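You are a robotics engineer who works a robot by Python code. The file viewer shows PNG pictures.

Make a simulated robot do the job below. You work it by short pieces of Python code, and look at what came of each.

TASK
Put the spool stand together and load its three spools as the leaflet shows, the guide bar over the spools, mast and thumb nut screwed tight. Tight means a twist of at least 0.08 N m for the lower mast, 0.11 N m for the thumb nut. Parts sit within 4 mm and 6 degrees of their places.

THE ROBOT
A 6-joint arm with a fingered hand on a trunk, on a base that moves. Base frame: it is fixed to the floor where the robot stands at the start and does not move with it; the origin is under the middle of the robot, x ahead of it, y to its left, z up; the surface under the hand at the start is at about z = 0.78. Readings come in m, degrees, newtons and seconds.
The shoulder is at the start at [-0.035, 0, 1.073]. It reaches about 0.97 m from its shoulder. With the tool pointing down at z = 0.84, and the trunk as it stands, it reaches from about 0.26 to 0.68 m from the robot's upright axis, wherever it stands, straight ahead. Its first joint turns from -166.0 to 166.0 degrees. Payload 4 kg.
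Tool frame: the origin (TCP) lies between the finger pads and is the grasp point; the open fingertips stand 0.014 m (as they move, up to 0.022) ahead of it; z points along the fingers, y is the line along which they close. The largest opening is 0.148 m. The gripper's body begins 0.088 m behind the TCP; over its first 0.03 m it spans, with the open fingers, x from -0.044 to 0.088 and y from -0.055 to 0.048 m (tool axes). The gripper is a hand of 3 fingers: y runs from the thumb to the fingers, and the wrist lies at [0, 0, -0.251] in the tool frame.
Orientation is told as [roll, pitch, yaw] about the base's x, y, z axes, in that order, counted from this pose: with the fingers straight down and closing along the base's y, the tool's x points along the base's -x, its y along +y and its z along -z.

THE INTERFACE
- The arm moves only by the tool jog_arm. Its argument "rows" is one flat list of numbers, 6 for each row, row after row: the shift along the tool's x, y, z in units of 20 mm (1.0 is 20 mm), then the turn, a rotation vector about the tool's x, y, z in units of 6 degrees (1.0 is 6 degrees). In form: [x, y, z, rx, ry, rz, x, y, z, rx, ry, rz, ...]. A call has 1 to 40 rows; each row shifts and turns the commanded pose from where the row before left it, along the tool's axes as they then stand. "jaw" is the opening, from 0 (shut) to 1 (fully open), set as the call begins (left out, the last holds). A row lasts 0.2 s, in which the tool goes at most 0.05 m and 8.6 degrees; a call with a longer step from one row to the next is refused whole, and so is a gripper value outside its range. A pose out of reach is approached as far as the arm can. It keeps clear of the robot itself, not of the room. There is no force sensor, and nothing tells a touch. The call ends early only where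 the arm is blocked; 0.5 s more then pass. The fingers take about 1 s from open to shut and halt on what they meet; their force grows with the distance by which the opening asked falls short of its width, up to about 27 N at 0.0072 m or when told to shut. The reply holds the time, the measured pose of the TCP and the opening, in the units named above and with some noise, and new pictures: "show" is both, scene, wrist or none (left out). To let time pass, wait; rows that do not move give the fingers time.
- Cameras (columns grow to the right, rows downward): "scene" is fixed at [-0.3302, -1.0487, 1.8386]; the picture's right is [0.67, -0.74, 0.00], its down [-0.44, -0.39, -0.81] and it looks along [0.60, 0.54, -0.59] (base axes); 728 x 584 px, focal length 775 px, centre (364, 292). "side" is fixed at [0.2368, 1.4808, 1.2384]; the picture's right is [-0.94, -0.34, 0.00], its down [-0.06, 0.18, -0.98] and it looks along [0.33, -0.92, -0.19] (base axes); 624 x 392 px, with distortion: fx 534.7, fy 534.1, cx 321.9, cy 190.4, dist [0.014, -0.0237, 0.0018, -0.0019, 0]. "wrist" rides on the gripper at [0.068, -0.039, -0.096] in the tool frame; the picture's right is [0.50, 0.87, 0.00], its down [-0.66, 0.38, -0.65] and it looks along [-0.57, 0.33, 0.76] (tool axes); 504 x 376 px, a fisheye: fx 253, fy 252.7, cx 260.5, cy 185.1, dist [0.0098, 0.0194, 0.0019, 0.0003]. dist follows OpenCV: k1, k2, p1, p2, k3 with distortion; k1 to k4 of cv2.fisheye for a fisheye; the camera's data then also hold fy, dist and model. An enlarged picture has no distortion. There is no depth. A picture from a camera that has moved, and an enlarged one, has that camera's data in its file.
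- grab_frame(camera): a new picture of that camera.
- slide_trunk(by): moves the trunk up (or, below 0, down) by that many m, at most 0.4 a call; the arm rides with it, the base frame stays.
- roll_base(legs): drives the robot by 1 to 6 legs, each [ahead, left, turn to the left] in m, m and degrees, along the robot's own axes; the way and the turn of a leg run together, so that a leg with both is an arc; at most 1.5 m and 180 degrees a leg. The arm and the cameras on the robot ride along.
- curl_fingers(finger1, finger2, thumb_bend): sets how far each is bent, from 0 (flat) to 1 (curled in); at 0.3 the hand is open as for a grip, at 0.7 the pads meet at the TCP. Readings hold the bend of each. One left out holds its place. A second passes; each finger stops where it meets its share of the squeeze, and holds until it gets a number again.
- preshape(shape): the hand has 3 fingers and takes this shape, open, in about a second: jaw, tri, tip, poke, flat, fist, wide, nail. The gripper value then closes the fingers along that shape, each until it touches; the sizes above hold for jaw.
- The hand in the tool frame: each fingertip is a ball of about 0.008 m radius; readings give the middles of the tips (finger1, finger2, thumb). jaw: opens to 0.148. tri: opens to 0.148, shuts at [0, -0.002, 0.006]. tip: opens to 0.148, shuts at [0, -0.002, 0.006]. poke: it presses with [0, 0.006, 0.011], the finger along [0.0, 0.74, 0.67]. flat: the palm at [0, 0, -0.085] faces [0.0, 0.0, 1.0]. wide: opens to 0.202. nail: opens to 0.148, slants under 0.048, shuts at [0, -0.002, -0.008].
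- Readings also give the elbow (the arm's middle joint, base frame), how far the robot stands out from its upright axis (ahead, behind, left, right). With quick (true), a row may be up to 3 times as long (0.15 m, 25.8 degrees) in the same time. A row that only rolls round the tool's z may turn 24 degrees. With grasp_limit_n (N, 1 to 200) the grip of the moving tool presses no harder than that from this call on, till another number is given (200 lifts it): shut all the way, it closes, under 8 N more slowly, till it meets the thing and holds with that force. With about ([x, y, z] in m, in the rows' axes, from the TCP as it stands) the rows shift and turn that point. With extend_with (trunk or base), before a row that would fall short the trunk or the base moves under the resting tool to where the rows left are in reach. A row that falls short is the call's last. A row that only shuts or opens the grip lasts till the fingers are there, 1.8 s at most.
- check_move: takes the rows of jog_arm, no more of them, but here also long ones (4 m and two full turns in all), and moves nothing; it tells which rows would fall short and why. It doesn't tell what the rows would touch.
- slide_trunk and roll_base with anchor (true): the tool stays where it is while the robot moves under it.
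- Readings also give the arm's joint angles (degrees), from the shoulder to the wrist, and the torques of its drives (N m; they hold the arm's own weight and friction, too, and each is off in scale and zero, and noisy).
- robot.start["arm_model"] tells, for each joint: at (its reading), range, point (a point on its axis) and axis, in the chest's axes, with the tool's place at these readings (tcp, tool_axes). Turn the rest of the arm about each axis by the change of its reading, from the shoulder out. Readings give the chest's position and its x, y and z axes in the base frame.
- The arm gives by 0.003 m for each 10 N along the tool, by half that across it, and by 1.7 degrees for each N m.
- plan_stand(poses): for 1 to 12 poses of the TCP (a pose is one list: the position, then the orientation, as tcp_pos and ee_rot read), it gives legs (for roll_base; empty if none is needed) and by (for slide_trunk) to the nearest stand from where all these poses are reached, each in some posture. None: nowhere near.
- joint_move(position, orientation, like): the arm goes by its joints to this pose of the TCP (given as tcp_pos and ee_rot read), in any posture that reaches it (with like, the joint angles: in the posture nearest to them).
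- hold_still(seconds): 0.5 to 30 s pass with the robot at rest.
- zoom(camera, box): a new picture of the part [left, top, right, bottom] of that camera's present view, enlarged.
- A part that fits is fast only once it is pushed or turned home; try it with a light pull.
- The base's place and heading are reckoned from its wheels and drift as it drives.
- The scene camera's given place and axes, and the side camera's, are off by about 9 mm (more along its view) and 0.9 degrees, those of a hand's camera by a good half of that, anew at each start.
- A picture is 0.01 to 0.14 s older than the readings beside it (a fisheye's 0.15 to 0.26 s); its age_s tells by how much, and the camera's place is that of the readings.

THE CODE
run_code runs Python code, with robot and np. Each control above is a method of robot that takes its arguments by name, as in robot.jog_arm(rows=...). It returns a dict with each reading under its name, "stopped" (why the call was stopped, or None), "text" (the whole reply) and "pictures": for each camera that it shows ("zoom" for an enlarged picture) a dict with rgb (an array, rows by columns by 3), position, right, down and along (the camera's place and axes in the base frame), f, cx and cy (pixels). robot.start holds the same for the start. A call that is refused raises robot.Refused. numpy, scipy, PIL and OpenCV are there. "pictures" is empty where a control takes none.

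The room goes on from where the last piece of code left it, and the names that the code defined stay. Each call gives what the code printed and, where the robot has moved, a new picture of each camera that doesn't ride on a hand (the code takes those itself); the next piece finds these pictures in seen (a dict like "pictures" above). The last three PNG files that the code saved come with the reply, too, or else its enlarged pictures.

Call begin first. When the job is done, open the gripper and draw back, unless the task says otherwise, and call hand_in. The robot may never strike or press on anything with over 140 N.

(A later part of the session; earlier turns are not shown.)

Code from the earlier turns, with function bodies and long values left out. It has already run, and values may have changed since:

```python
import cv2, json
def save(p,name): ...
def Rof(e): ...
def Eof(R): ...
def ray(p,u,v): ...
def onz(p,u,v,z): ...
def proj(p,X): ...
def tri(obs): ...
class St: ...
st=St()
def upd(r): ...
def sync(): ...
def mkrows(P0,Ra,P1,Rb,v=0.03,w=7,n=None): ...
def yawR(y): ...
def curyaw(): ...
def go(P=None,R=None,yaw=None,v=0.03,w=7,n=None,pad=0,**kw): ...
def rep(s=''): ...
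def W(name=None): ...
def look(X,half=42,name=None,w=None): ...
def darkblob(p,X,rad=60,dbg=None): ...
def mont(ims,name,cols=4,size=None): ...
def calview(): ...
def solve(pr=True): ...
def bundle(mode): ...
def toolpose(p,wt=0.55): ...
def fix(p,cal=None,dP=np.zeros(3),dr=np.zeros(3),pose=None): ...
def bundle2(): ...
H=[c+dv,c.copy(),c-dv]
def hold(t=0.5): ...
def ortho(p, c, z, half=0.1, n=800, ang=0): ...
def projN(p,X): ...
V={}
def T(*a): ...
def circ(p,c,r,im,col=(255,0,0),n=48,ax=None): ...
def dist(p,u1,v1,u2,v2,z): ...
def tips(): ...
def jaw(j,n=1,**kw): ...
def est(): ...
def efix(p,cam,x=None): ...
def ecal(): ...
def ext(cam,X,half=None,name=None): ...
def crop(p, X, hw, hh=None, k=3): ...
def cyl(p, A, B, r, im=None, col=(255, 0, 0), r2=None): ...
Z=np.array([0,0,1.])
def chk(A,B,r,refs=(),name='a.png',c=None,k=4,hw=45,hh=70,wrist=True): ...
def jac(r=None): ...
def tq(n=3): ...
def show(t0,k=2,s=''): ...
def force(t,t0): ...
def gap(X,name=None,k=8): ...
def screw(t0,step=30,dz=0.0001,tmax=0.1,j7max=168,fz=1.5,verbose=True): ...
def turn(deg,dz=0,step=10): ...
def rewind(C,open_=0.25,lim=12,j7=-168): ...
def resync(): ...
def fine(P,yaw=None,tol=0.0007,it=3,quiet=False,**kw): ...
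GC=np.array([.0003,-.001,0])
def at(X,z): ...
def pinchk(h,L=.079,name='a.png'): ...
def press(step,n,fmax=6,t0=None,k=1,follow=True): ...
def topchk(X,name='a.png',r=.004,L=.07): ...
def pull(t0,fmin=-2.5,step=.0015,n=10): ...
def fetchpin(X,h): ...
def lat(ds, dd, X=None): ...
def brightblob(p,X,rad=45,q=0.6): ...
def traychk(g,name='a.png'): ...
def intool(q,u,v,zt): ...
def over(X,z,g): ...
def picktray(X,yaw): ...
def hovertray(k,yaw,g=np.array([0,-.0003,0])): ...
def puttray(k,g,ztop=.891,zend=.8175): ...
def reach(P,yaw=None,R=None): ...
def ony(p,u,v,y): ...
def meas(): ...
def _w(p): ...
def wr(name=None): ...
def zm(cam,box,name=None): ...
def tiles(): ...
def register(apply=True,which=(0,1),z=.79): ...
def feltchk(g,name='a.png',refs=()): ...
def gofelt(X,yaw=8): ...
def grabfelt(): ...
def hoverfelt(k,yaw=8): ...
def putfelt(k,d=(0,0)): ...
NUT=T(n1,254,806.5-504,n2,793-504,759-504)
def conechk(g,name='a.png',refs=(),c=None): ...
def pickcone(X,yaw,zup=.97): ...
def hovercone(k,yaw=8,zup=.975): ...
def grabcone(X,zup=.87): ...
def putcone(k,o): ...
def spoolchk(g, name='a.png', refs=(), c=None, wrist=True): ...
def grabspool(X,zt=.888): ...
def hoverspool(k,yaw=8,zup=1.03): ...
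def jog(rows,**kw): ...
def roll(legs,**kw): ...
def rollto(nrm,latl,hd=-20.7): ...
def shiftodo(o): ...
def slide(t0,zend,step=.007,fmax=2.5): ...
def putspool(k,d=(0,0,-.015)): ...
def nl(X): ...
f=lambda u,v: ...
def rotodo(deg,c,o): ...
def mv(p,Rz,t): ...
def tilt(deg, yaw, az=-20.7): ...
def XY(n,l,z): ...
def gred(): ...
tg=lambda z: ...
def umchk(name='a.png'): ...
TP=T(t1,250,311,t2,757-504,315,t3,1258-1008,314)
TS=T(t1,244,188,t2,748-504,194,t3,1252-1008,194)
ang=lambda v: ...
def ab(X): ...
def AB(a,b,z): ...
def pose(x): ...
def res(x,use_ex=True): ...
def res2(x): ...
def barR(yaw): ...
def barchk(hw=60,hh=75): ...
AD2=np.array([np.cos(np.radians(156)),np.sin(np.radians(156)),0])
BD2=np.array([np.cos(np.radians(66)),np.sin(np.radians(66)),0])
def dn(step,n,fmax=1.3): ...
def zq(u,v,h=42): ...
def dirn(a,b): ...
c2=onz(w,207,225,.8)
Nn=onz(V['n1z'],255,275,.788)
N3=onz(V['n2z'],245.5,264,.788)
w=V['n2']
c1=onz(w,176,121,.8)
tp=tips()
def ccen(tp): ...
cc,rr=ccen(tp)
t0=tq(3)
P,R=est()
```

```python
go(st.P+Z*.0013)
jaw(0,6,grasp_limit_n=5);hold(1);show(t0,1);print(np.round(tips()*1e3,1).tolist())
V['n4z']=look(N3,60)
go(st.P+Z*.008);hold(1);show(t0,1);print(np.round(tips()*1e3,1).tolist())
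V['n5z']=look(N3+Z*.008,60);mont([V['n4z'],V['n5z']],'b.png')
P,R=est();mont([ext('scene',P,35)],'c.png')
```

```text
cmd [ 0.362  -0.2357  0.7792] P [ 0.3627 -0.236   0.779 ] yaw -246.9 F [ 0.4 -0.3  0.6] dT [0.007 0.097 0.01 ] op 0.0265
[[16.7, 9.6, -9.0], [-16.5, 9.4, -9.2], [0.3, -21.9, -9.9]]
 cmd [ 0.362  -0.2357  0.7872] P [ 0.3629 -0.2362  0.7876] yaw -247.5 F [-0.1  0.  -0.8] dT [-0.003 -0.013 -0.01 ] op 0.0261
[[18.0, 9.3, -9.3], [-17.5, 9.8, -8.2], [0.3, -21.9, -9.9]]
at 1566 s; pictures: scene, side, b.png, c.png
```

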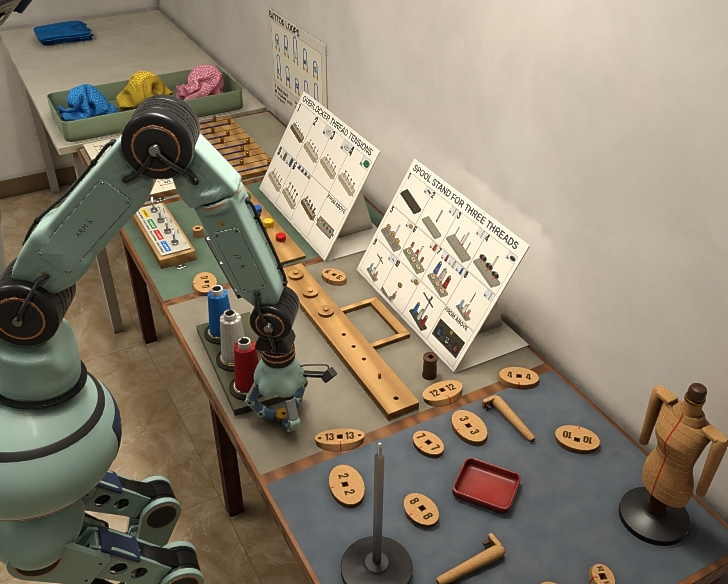

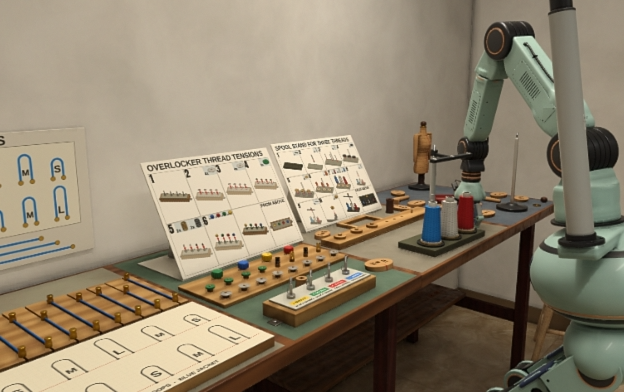

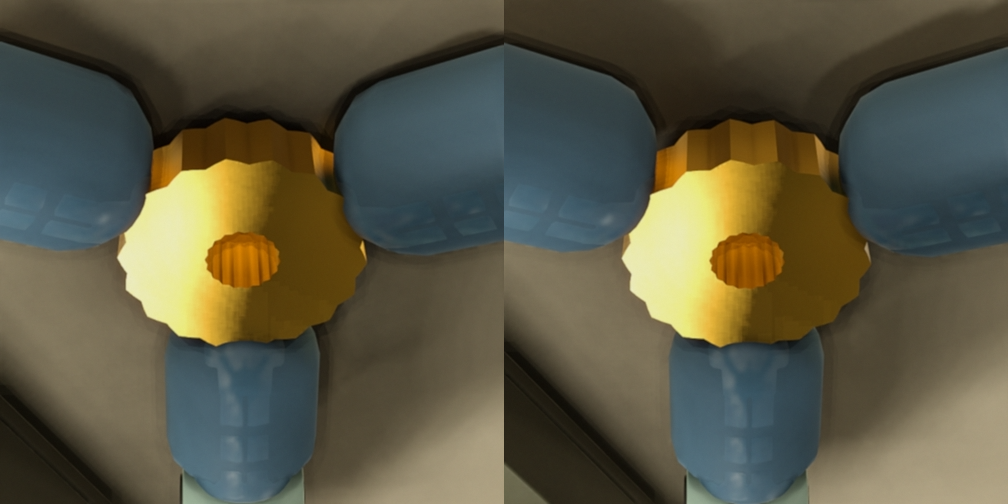

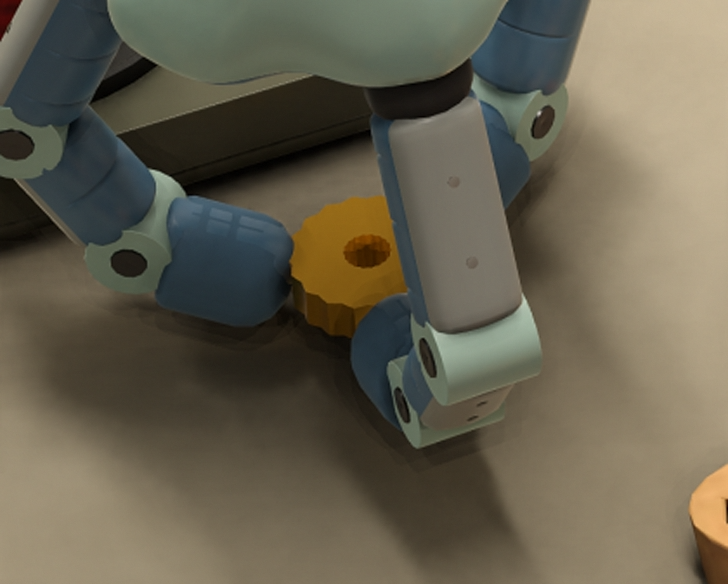

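```python
def nutv(): return fix(zm('wrist',[267-45,186-45,267+45,186+45]))
a=nutv();hold(5);b=nutv()
d=np.abs(np.asarray(a['rgb']).astype(float)-np.asarray(b['rgb']).astype(float)).mean();print(d,np.round(tips()*1e3,1).tolist())
go(st.P+Z*.024,v=.008)
go([0.385,-0.262,0.86],v=.012);go([0.42,-0.29,0.90],v=.015);hold(1)
c=nutv();mont([a,b,c],'a.png');print(np.round(tips()*1e3,1).tolist(),st.r['opening'])
```

```text
4.867576583102377 [[17.4, 10.4, -8.9], [-17.5, 9.8, -8.2], [0.3, -21.9, -9.9]]
[[17.4, 10.4, -8.9], [-17.1, 9.4, -9.0], [0.3, -22.6, -7.9]] 0.0263
at 1576 s; pictures: scene, side, a.png
```

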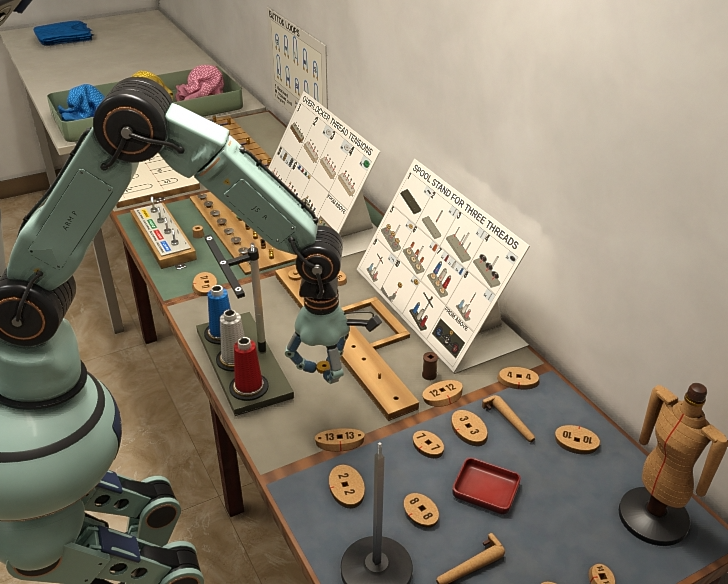

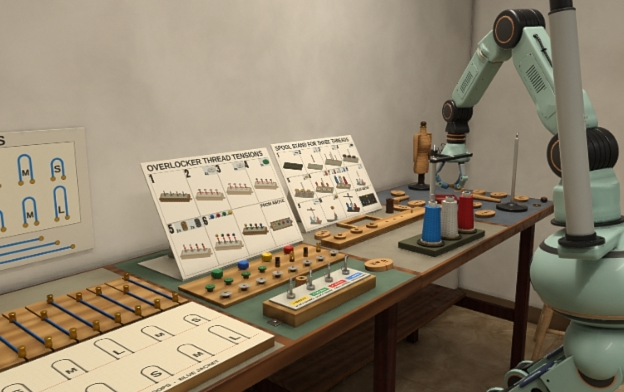

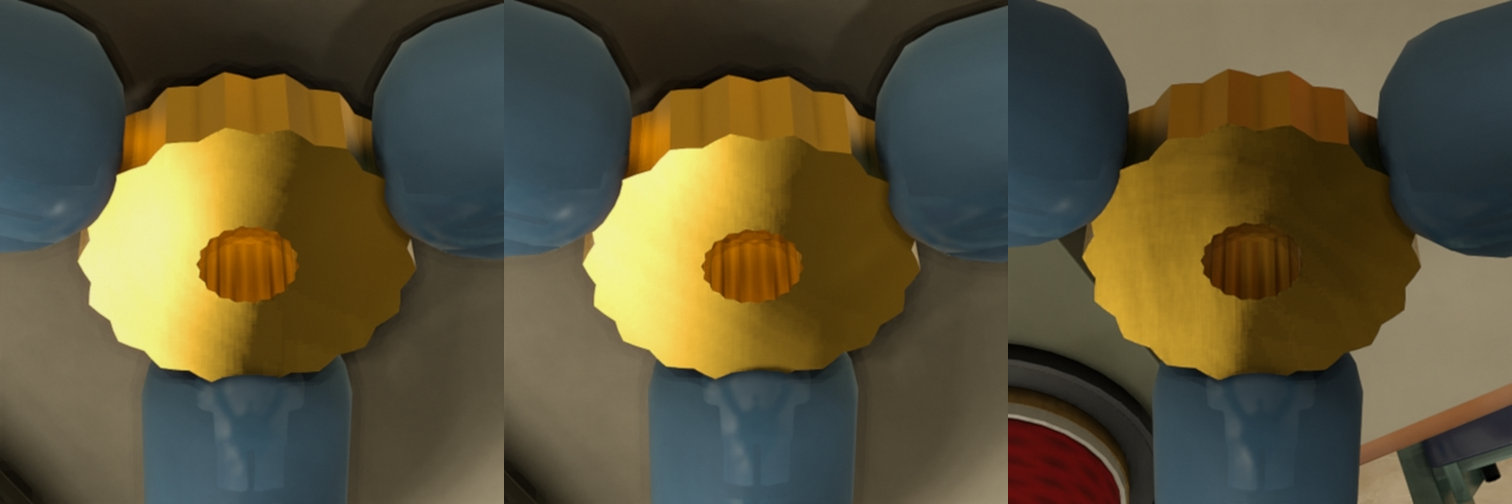

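```python
go([0.47,-0.28,1.0],v=.02)
go([0.49,-0.24,1.11],yaw=-140,v=.02,w=8)
go([0.47,-0.12,1.11],yaw=50,v=.02,w=8);hold(.5);rep()
q=nutv();V['nh']=q
NC=intool(q,247,263,-.009);print(NC)
fine(TP+Z*.020-st.R@NC)
def nutchk(hw=60,hh=70,NH=.009):
    P,R=est();A=P+R@NC;B=P+R@(NC+np.array([0,0,NH]));print('nut bottom - tip',(B-TP)*1e3,'j7',st.r['joint angles'][6])
    chk(A,B,.0145,refs=[(TP,TS+Z*.018,.004)],name='a.png',c=B,hw=hw,hh=hh,wrist=False)
    q=look((A+B)/2,50);V['c_w']=q;im=cyl(q,A,B,.0042);cyl(q,TP,TS+Z*.018,.004,im,col=(0,255,0))
    mont([im,nutv()],'b.png');mont([V['c_scene'],V['c_side']],'c.png')
nutchk()
```

```text
P [ 0.4683 -0.119   1.1111] E [-0.1, -0.3, 54.7] err mm [-1.7  1.   1.1] deg [ 0.1 -0.3 -0.5] op 0.0259 tq [1.35, -10.96, -0.69, -6.27, -0.03, -0.02, 0.0] j [2.1, -3.2, 0.0, 103.1, 0.6, 70.3, -165.6]
[-0.0015  0.0004 -0.009 ]
fine [ 0.4572 -0.0764  1.0756] err [-0.   0.1 -0. ] it 2 E [-0.2, -0.3, 54.7]
nut bottom - tip [ 0.0981 -0.1774 11.008 ] j7 -159.7
at 1591 s; pictures: scene, side, a.png, b.png, c.png
```

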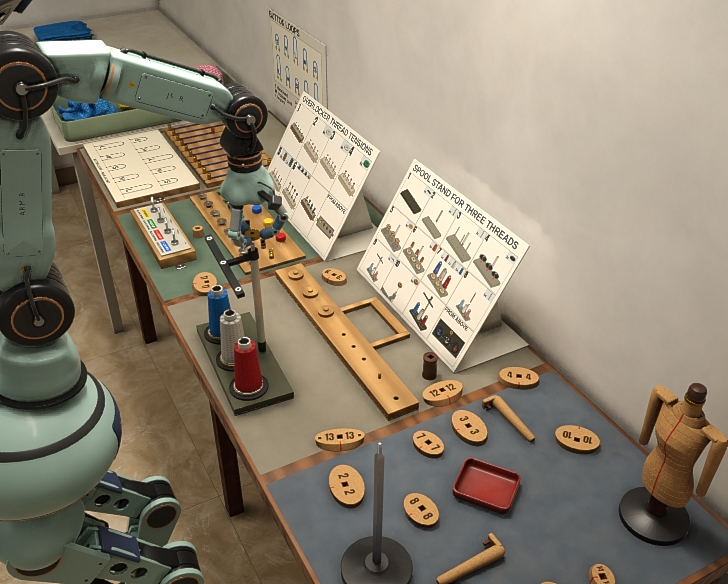

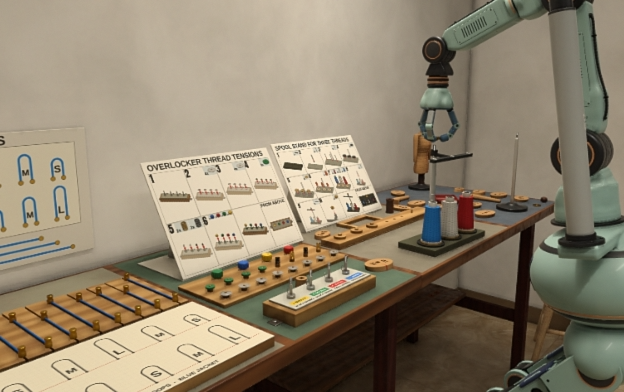

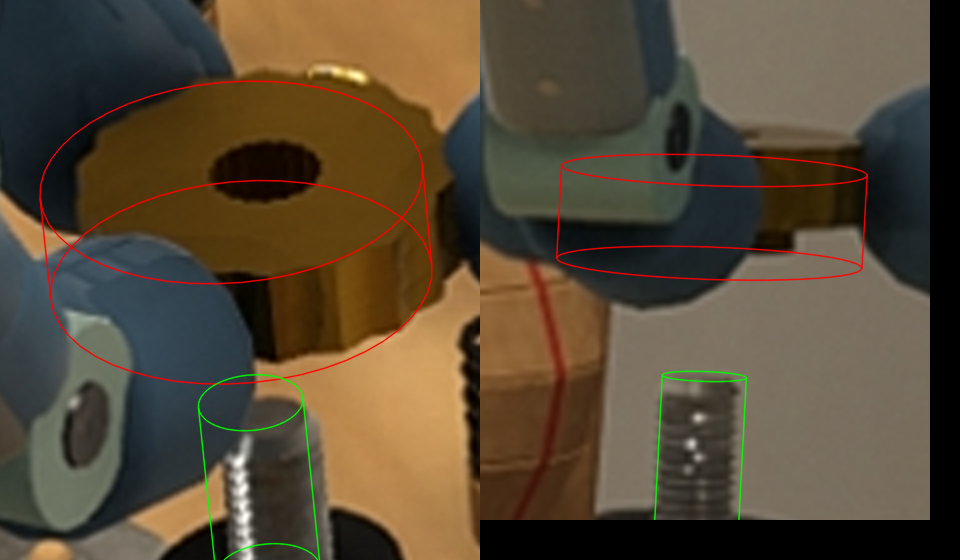

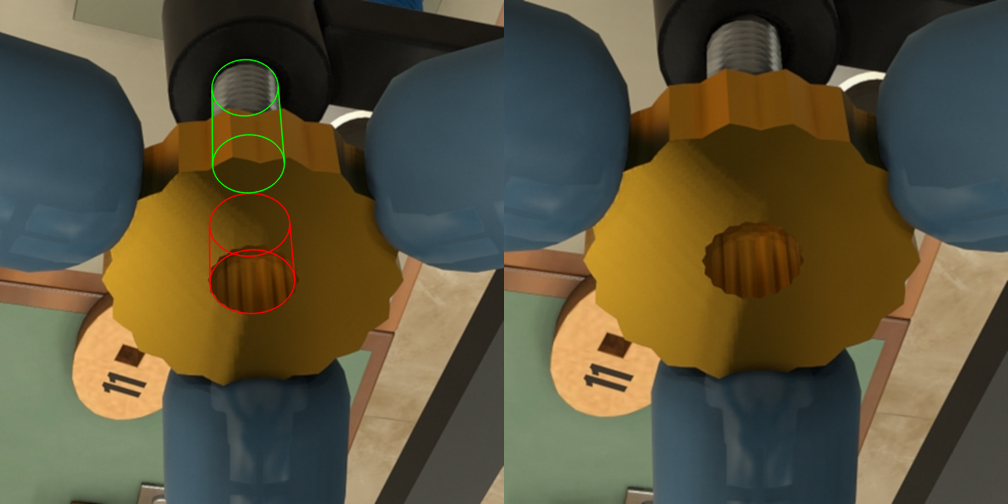

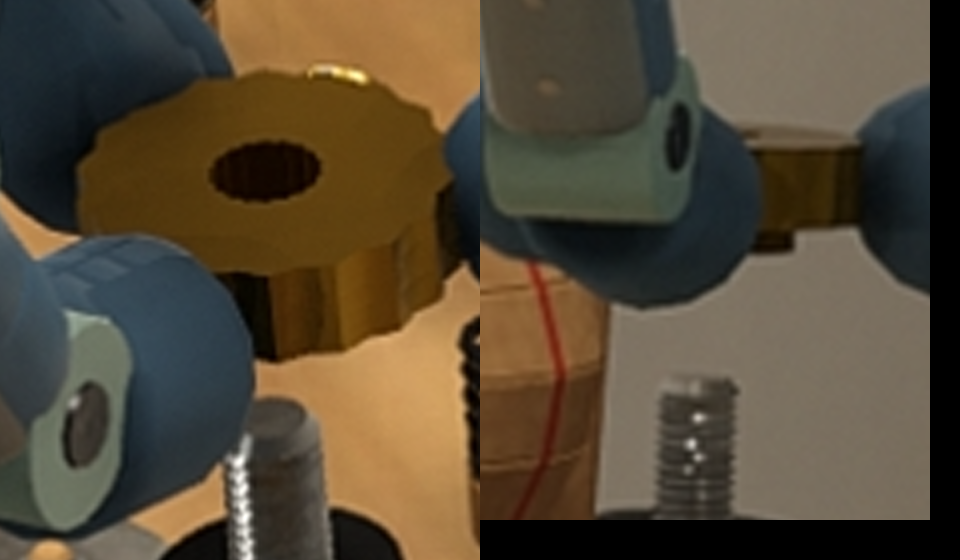

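```python
q=nutv();NC=intool(q,249.5,261,-.0122);print(NC)
fine(TP+Z*.0145-st.R@NC)
nutchk(NH=.0102)
```

```text
[ 0.0012 -0.0011 -0.0122]
fine [ 0.4578 -0.0735  1.0669] err [ 0.6 -0.7  0. ] it 1 E [-0.1, -0.3, 54.7]
nut bottom - tip [-0.9207  1.1063  4.3704] j7 -159.1
at 1594 s; pictures: scene, side, a.png, b.png, c.png
```

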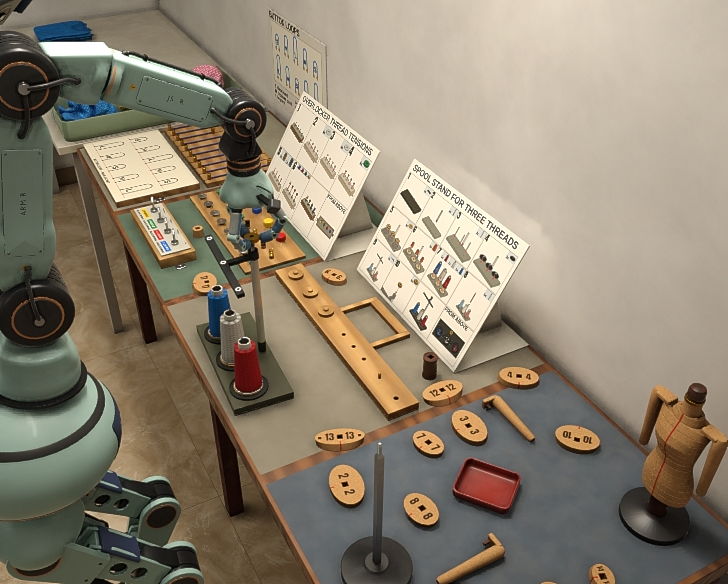

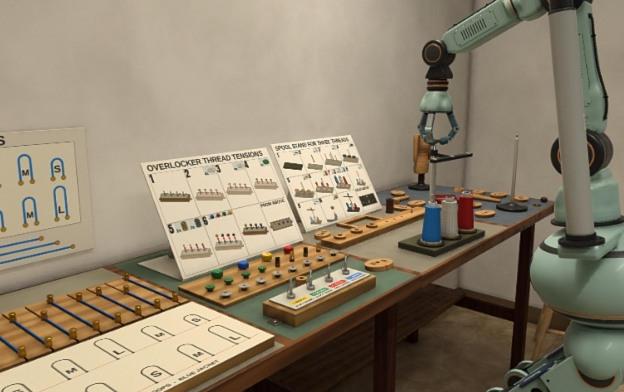

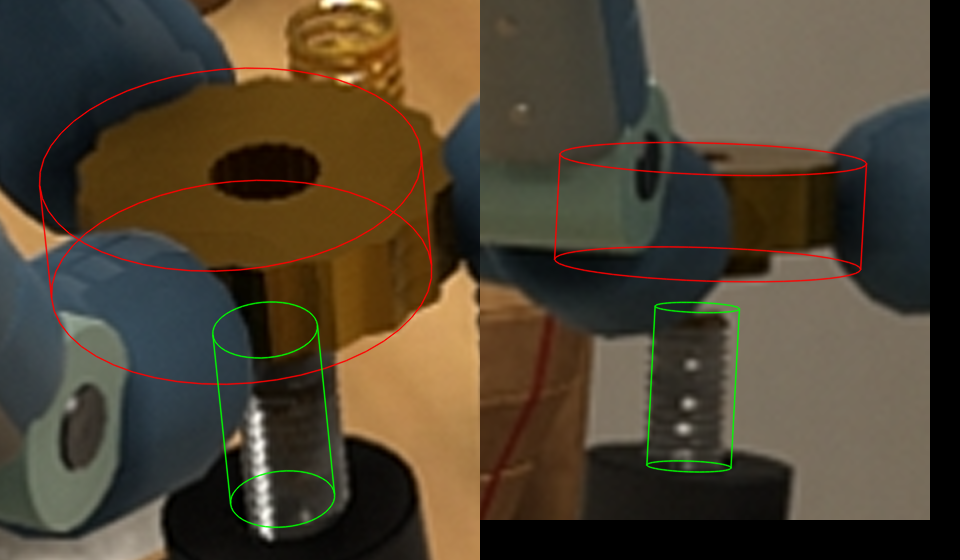

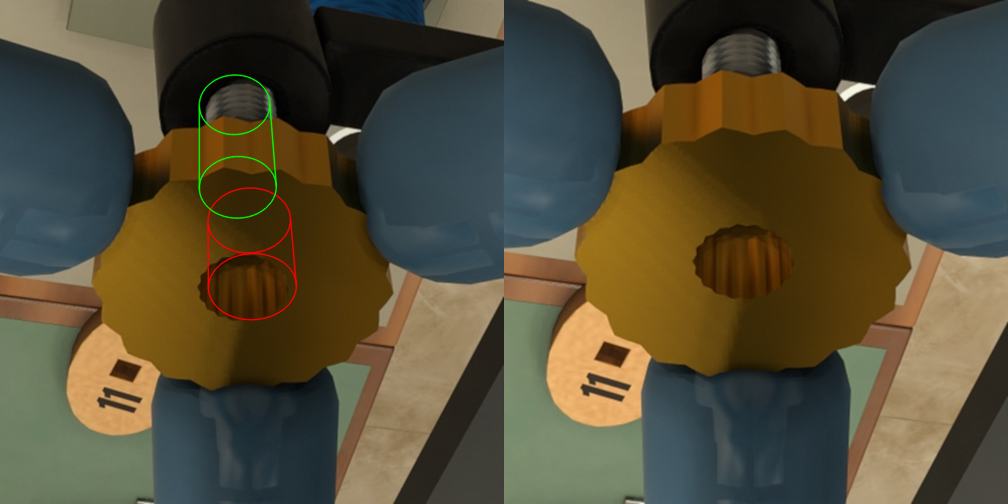

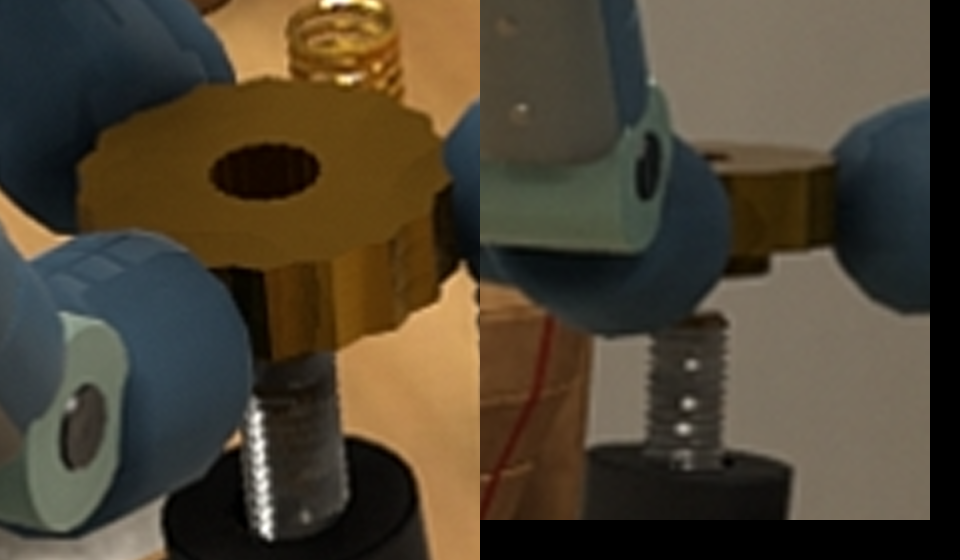

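```python
go(st.P+np.array([-.0007,-.0009,-.002]));t0=tq(3)
def ndn(step,n,fmax=1.0):
    for i in range(n):
        go(st.P-Z*step);t=tq(2);F=force(t,t0);P,R=est()
        print('nut bottom above tip %.1f'%(((P+R@NC-TP)[2]-.0102)*1e3),'F',np.round(F,1),'dT',np.round((t-t0)[3:],3),st.r['opening'])
        if F[2]>fmax: break
ndn(.0012,5)
nutchk(NH=.0102)
```

```text
nut bottom above tip 0.8 F [ 0.1  0.1 -0. ] dT [0.035 0.005 0.005 0.   ] 0.0261
nut bottom above tip -0.9 F [ 0.2 -0.  -0.1] dT [ 0.055 -0.005  0.04  -0.005] 0.0261
nut bottom above tip -1.4 F [0.1 0.  0. ] dT [0.06  0.01  0.01  0.025] 0.0254
nut bottom above tip -2.8 F [ 0.  -0.1  0. ] dT [ 0.04   0.02   0.015 -0.01 ] 0.0258
nut bottom above tip -5.0 F [ 0.1  0.  -0.1] dT [0.01  0.005 0.01  0.005] 0.0258
nut bottom - tip [-1.2833 -0.0762 -4.9937] j7 -159.2
at 1603 s; pictures: scene, side, a.png, b.png, c.png
```

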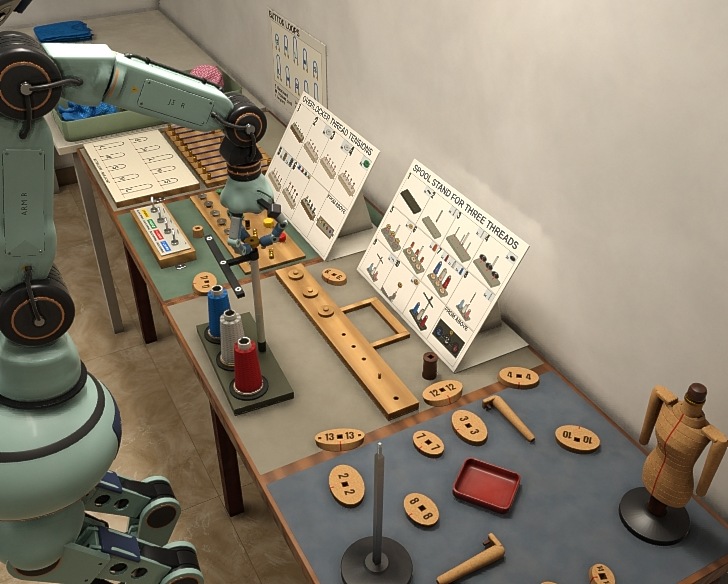

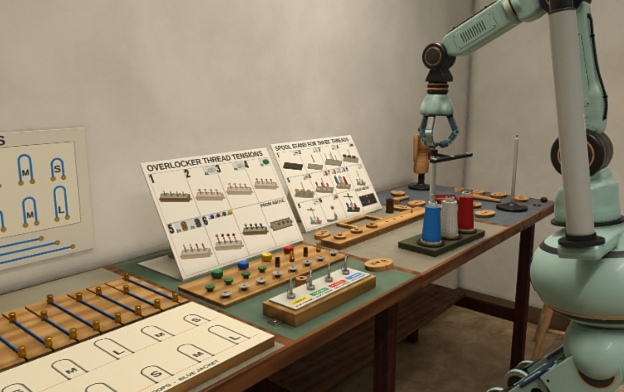

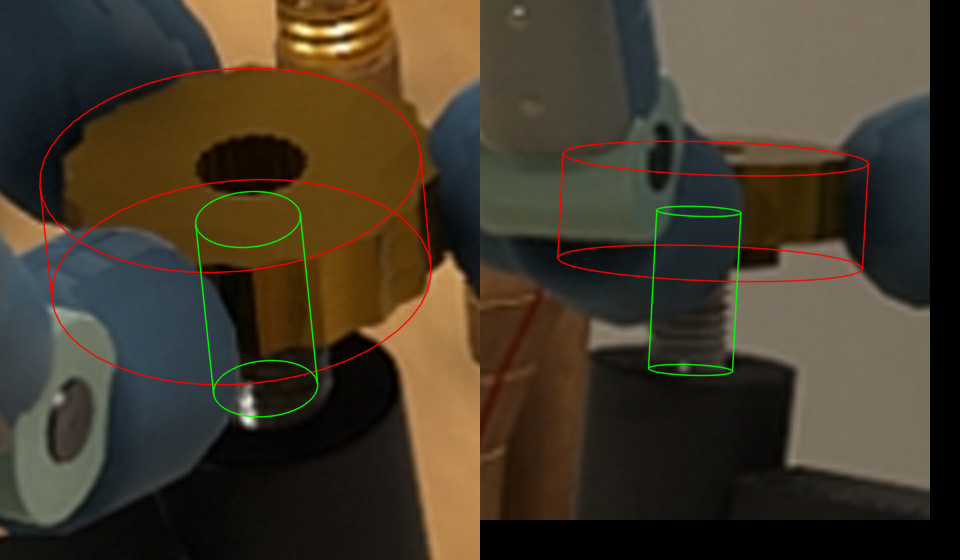

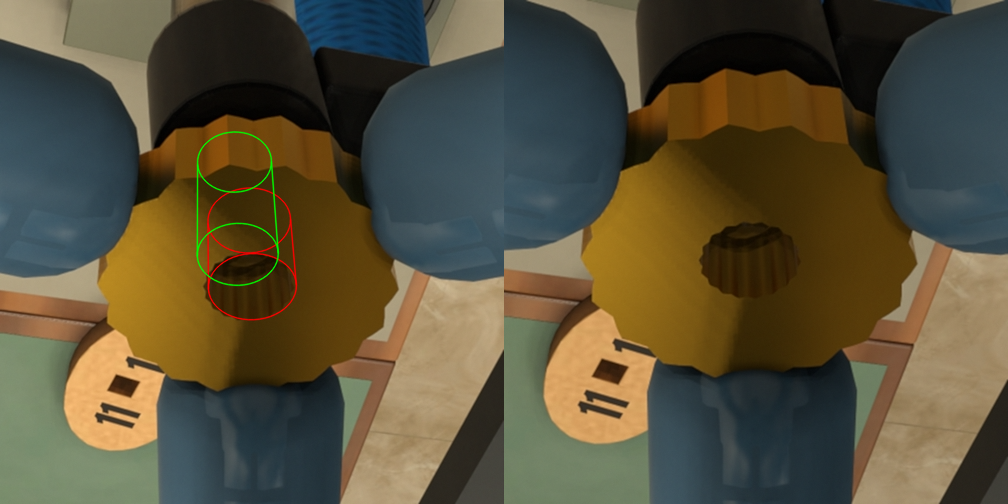

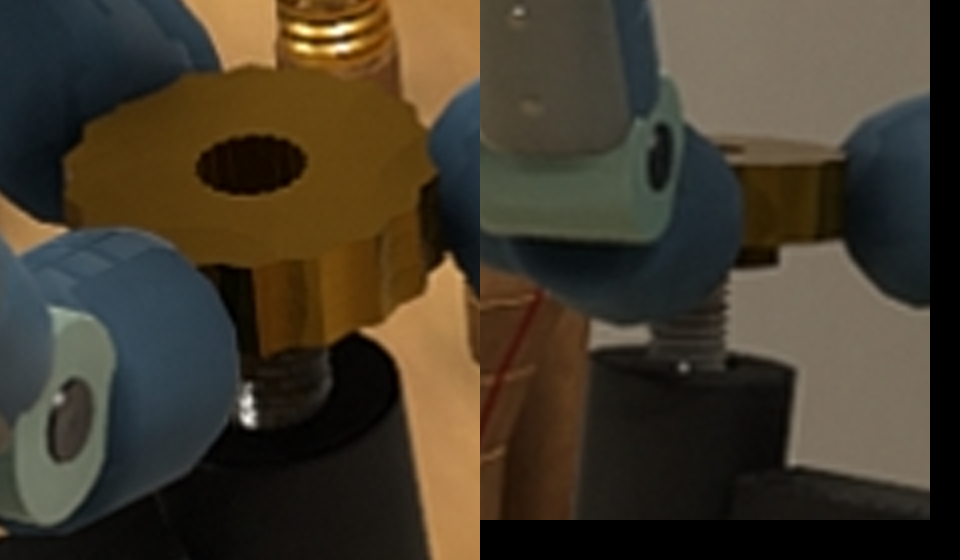

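```python
ndn(.001,5,fmax=1.0)
nutchk(NH=.0102)
```

```text
nut bottom above tip -4.8 F [ 0.2 -0.1  0. ] dT [0.145 0.02  0.04  0.005] 0.0258
nut bottom above tip -6.9 F [0.2 0.  0.1] dT [ 0.18 -0.03  0.02  0.  ] 0.0258
nut bottom above tip -6.9 F [0.3 0.  0.1] dT [ 0.16  -0.01   0.055 -0.015] 0.0258
nut bottom above tip -7.4 F [ 0.3  0.1 -0.2] dT [ 0.16  -0.005  0.02   0.   ] 0.0262
nut bottom above tip -9.1 F [ 0.7  0.2 -2. ] dT [-0.34  -0.045  0.14  -0.005] 0.0257
nut bottom - tip [-0.6934 -0.2979 -9.1289] j7 -159.3
at 1611 s; pictures: scene, side, a.png, b.png, c.png
```

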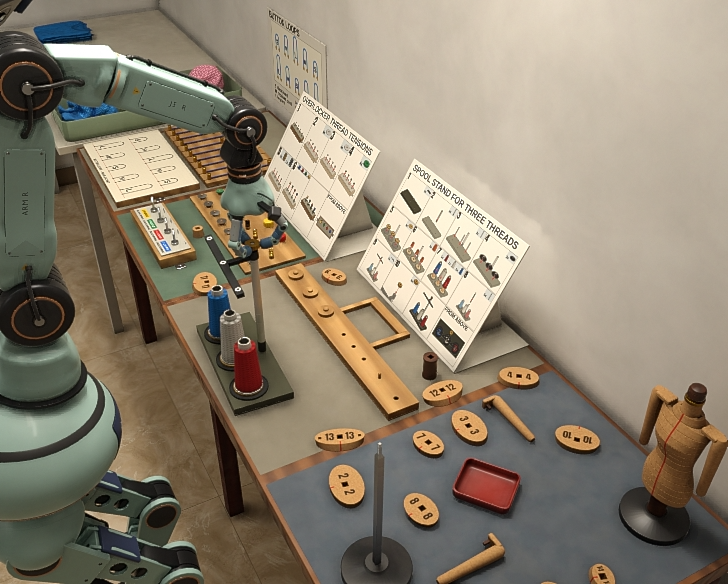

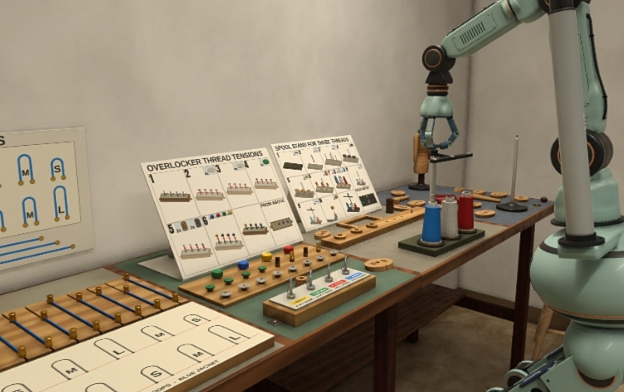

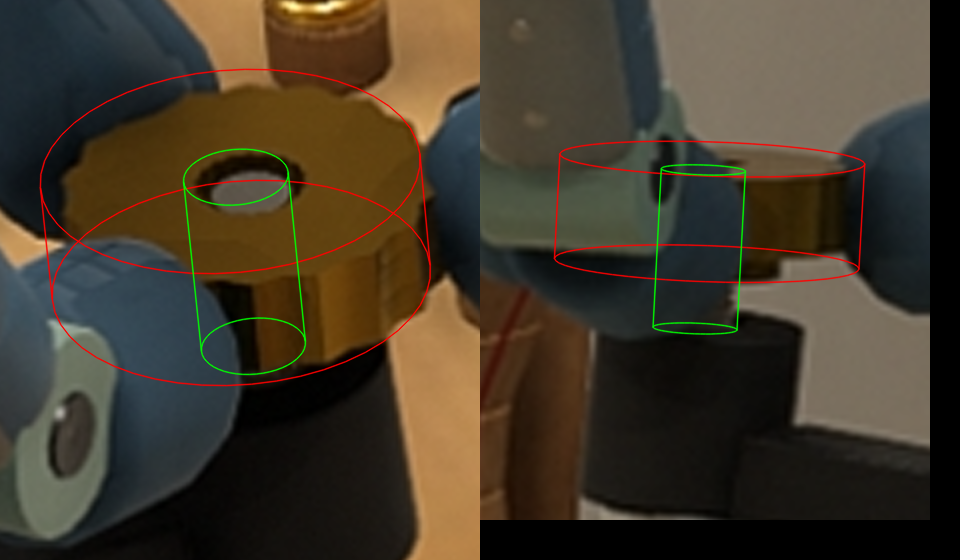

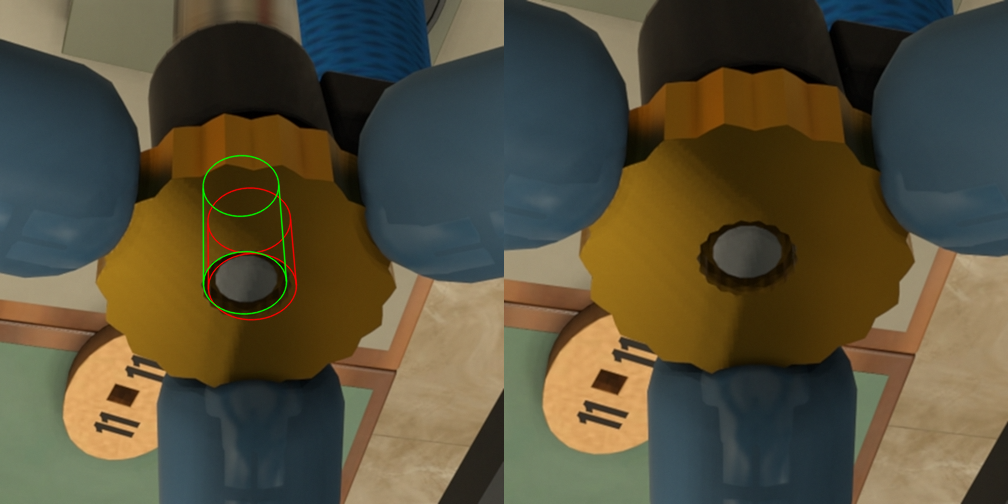

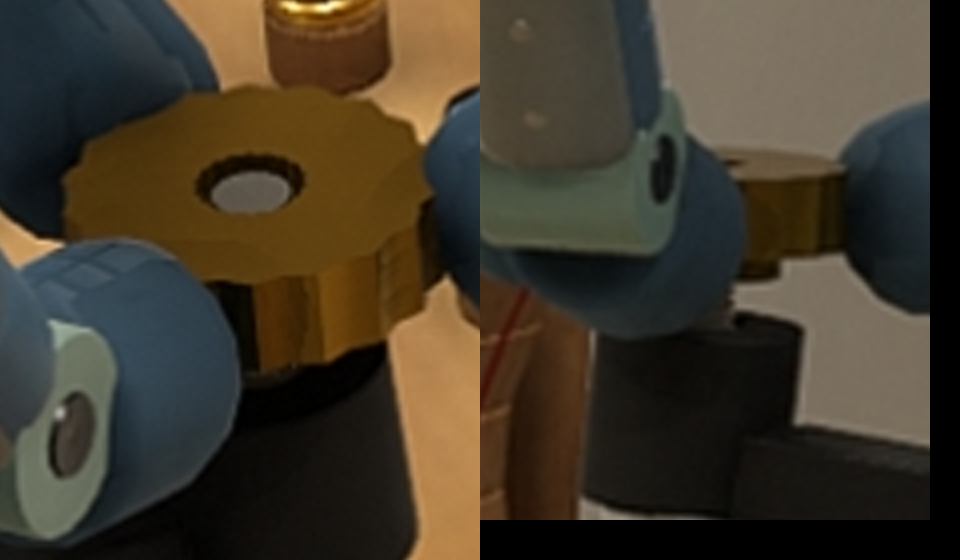

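```python
q=nutv();NC=intool(q,243,256,-.0122);print(NC);GC0=GC.copy();GC=np.r_[NC[:2],0]
go(st.P-Z*.0007)
t,F=show(t0,2)
def nutz():
    q=crop(ext('side',TS+Z*.022),TS+Z*.022,45,40,5);return q
z0=nutz()
for i in range(4):
    turn(30,.0001,step=8);t,F=show(t0,1)
    go(st.P+np.clip(np.array([F[0]/4,F[1]/4,(F[2]-.5)/6]),-.6,.6)*1e-3)
z1=nutz();mont([z0,z1,nutv()],'a.png')
```

```text
[ 0.0014 -0.0019 -0.0122]
 cmd [ 0.4565 -0.0737  1.0532] P [ 0.4572 -0.0737  1.0533] yaw 54.5 F [ 0.4 -0.1 -0. ] dT [0.015 0.07  0.   ] op 0.0258
 cmd [ 0.4577 -0.0737  1.0531] P [ 0.4573 -0.0736  1.0531] yaw 24.5 F [0.7 0.3 0.3] dT [-0.06  0.15 -0.01] op 0.0259
 cmd [ 0.4589 -0.0743  1.053 ] P [ 0.4598 -0.0729  1.0534] yaw -5.6 F [-0.7  0.9  0.2] dT [-0.14 -0.24 -0.03] op 0.0259
 cmd [ 0.4593 -0.0751  1.0528] P [ 0.4597 -0.076   1.0529] yaw -35.7 F [-0.3  0.3 -0.8] dT [-0.06 -0.12 -0.04] op 0.0258
 cmd [ 0.4592 -0.0762  1.0525] P [ 0.459  -0.0763  1.0524] yaw -65.8 F [ 1.2  2.6 -0.1] dT [-0.58  0.1   0.01] op 0.0253
at 1621 s; pictures: scene, side, a.png
```

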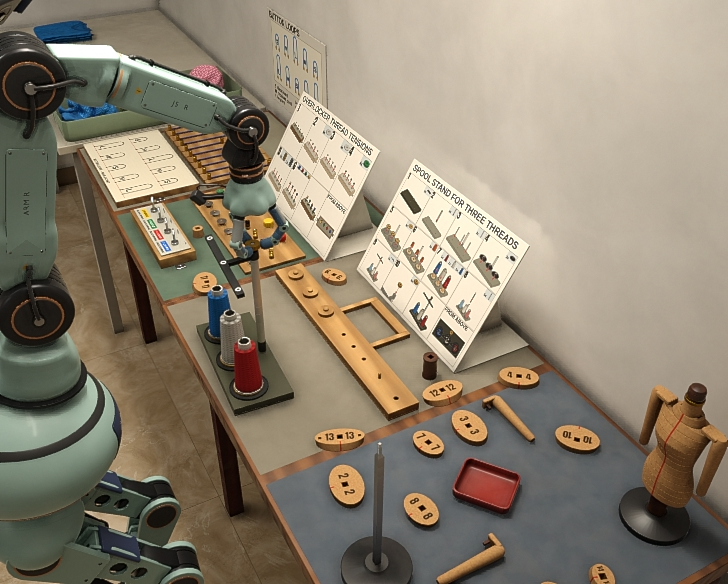

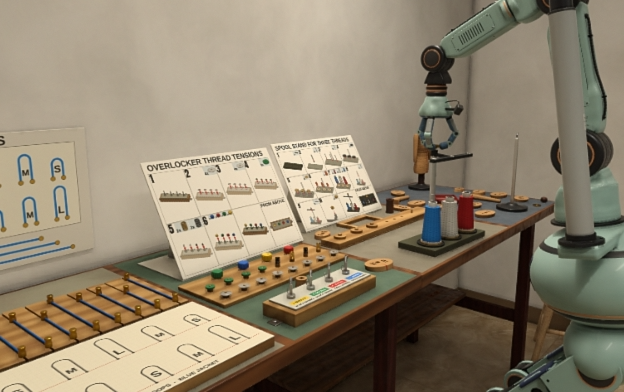

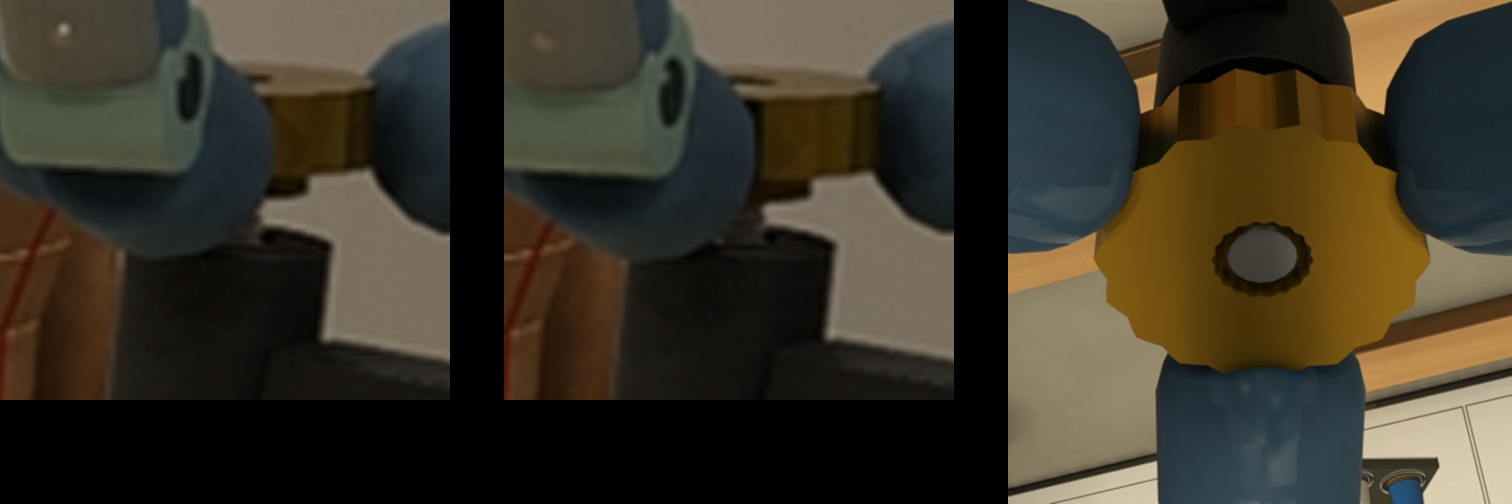

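```python
GC=np.array([.0004,-.0008,0])
t,F=show(t0,2);go(st.P+np.clip(np.array([F[0]/4,F[1]/4,0]),-.6,.6)*1e-3)
def nscrew(t0,tmax=.08,step=30,fz=.3,j7max=168):
    while st.r['joint angles'][6]<j7max-3:
        d=min(step,j7max-st.r['joint angles'][6]);turn(d,.00125*d/360,step=8);t,F=show(t0,1)
        if t[6]-t0[6]>tmax: return True
        go(st.P+np.clip(np.array([F[0]/4,F[1]/4,(F[2]-fz)/6]),-.6,.6)*1e-3)
    return False
print(nscrew(t0))
z2=nutz();mont([z0,z2,nutv()],'a.png')
```

```text
cmd [ 0.4595 -0.0756  1.0524] P [ 0.4592 -0.076   1.0525] yaw -65.5 F [0.8 1.2 0.1] dT [-0.275  0.075 -0.01 ] op 0.0253
 cmd [ 0.4595 -0.0758  1.0523] P [ 0.4595 -0.0757  1.0521] yaw -95.1 F [ 0.1  0.  -0. ] dT [ 0.03 -0.01 -0.02] op 0.0253
 cmd [ 0.4592 -0.076   1.0522] P [ 0.459  -0.0756  1.0525] yaw -125.5 F [ 0.1 -0.4  0.2] dT [ 0.1   0.   -0.02] op 0.0256
 cmd [ 0.4587 -0.0762  1.052 ] P [ 0.4574 -0.0763  1.0523] yaw -155.2 F [0.5 0.3 0.1] dT [-0.05  0.03 -0.02] op 0.0256
 cmd [ 0.4584 -0.076   1.0519] P [ 0.4572 -0.0763  1.0522] yaw -185.4 F [-0.  -0.  -0.9] dT [ 0.02 -0.01 -0.02] op 0.0256
 cmd [ 0.4581 -0.0756  1.0516] P [ 0.4571 -0.075   1.0517] yaw -215.3 F [-0.2 -0.6 -0.5] dT [ 0.16 -0.04 -0.03] op 0.0264
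 cmd [ 0.458  -0.0753  1.0514] P [ 0.4571 -0.0751  1.0518] yaw -245.5 F [-0.3 -0.   0.5] dT [ 0.05 -0.07 -0.02] op 0.026
 cmd [ 0.4581 -0.0749  1.0513] P [ 0.4576 -0.0736  1.0518] yaw -272.8 F [-0.7 -0.3  0.5] dT [ 0.26 -0.25 -0.03] op 0.0253
False
at 1636 s; pictures: scene, side, a.png
```

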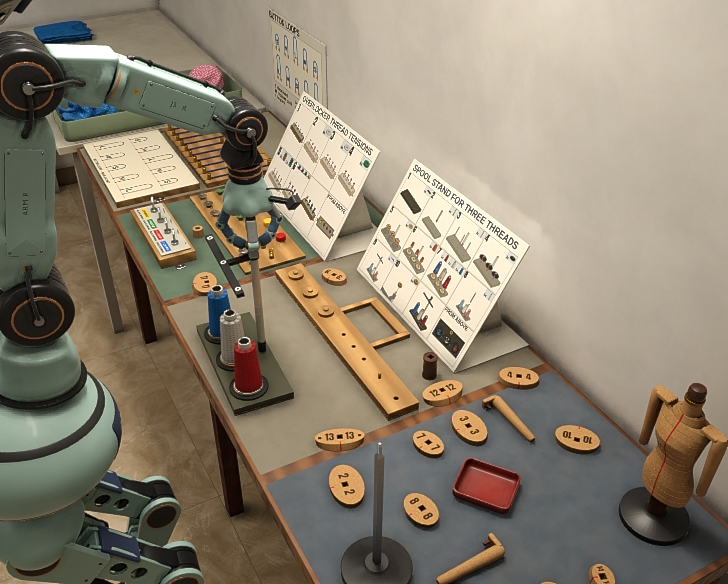

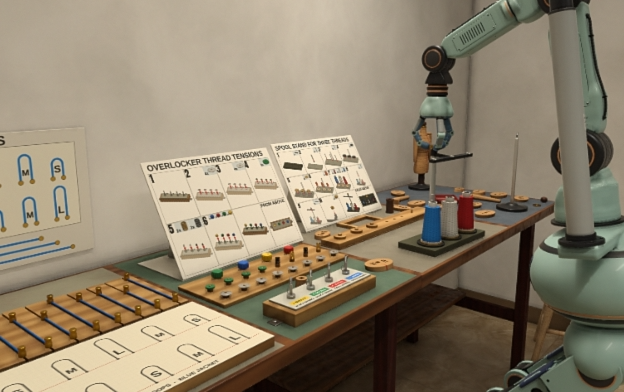

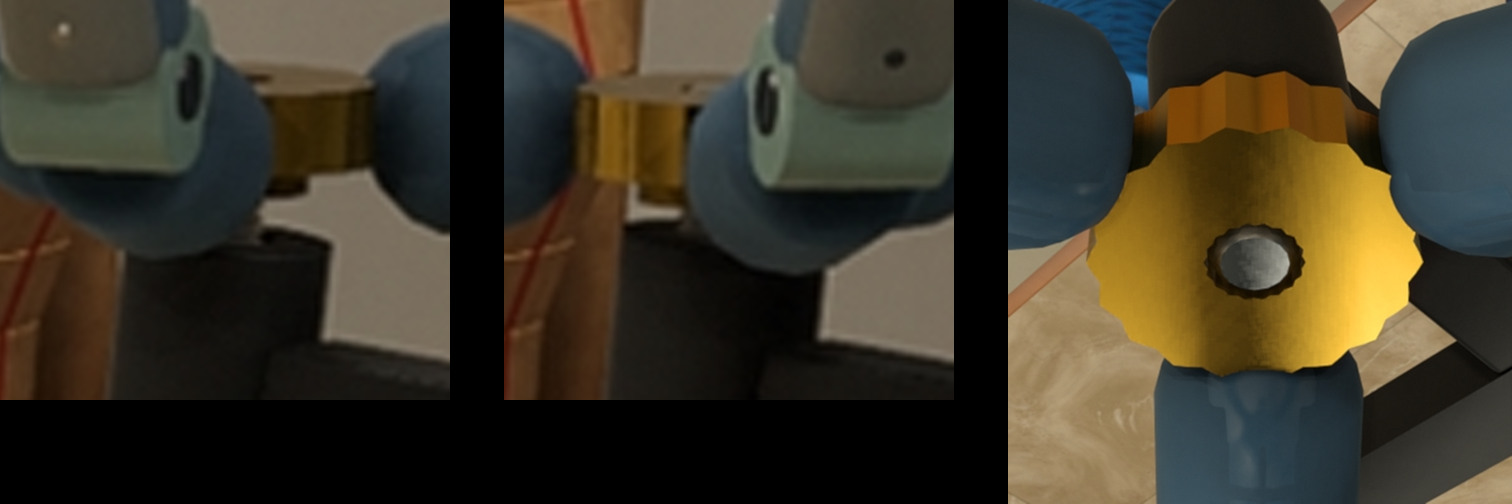

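```python
MC=np.array([.4586,-.0752,1.060])
jaw(.30,4);go(st.P+Z*.04,v=.012)
upd(robot.preshape(shape='tri'));jaw(.28,4);GC=GC0.copy()
turn(-168-st.r['joint angles'][6],0,step=16);hold(.5)
BC=TS+AD2*.045+Z*.008
def eyes(name=None):
    p=ext('scene',BC,60);g=np.asarray(p['rgb']).astype(float);out=[]
    for h in H:
        X=np.r_[h[:2],1.039];u,v=proj(p,X);u+=7;v+=5;x0,y0=int(u-30),int(v-24);s_=g[y0:y0+48,x0:x0+60];m=((s_.min(2)>170)).astype(np.uint8)
        n,lab,stt,cen=cv2.connectedComponentsWithStats(m)
        if n<2: out.append(None);continue
        k=1+np.argmin([np.hypot(*(cen[i]-[30,24]))+(100 if stt[i,4]<120 else 0) for i in range(1,n)])
        if stt[k,4]<120: out.append(None);continue
        pts=np.argwhere(lab==k)[:,::-1];hull=cv2.convexHull(pts.astype(np.float32));M_=cv2.moments(hull);out.append((x0+M_['m10']/M_['m00'],y0+M_['m01']/M_['m00']))
    print('eyes px',[None if o is None else np.round(o,1).tolist() for o in out])
    if out[0] and out[2]:
        a,b=onz(p,*out[0],1.04),onz(p,*out[2],1.04);print('  dir %.2f len %.1f'%(dirn(a,b),np.linalg.norm(a-b)*1e3))
    if name: save(p,name)
    return out
E0=eyes('a.png')
mont([nutz(),crop(ext('scene',TS+Z*.022),TS+Z*.022,60,50,4)],'b.png');rep()
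```

```text
eyes px [[243.3, 160.7], [323.9, 308.4], [412.7, 470.4]]
  dir 65.76 len 185.3
 P [ 0.459  -0.0751  1.091 ] E [0.1, 0.0, 63.2] err mm [ 0.8 -0.5 -0.3] deg [-0.1  0.  -0.5] op 0.0423 tq [1.46, -10.0, -0.66, -6.06, -0.01, -0.03, 0.01] j [-4.1, -6.2, 0.0, 109.7, -0.7, 66.9, -167.7]
at 1648 s; pictures: scene, side, a.png, b.png
```

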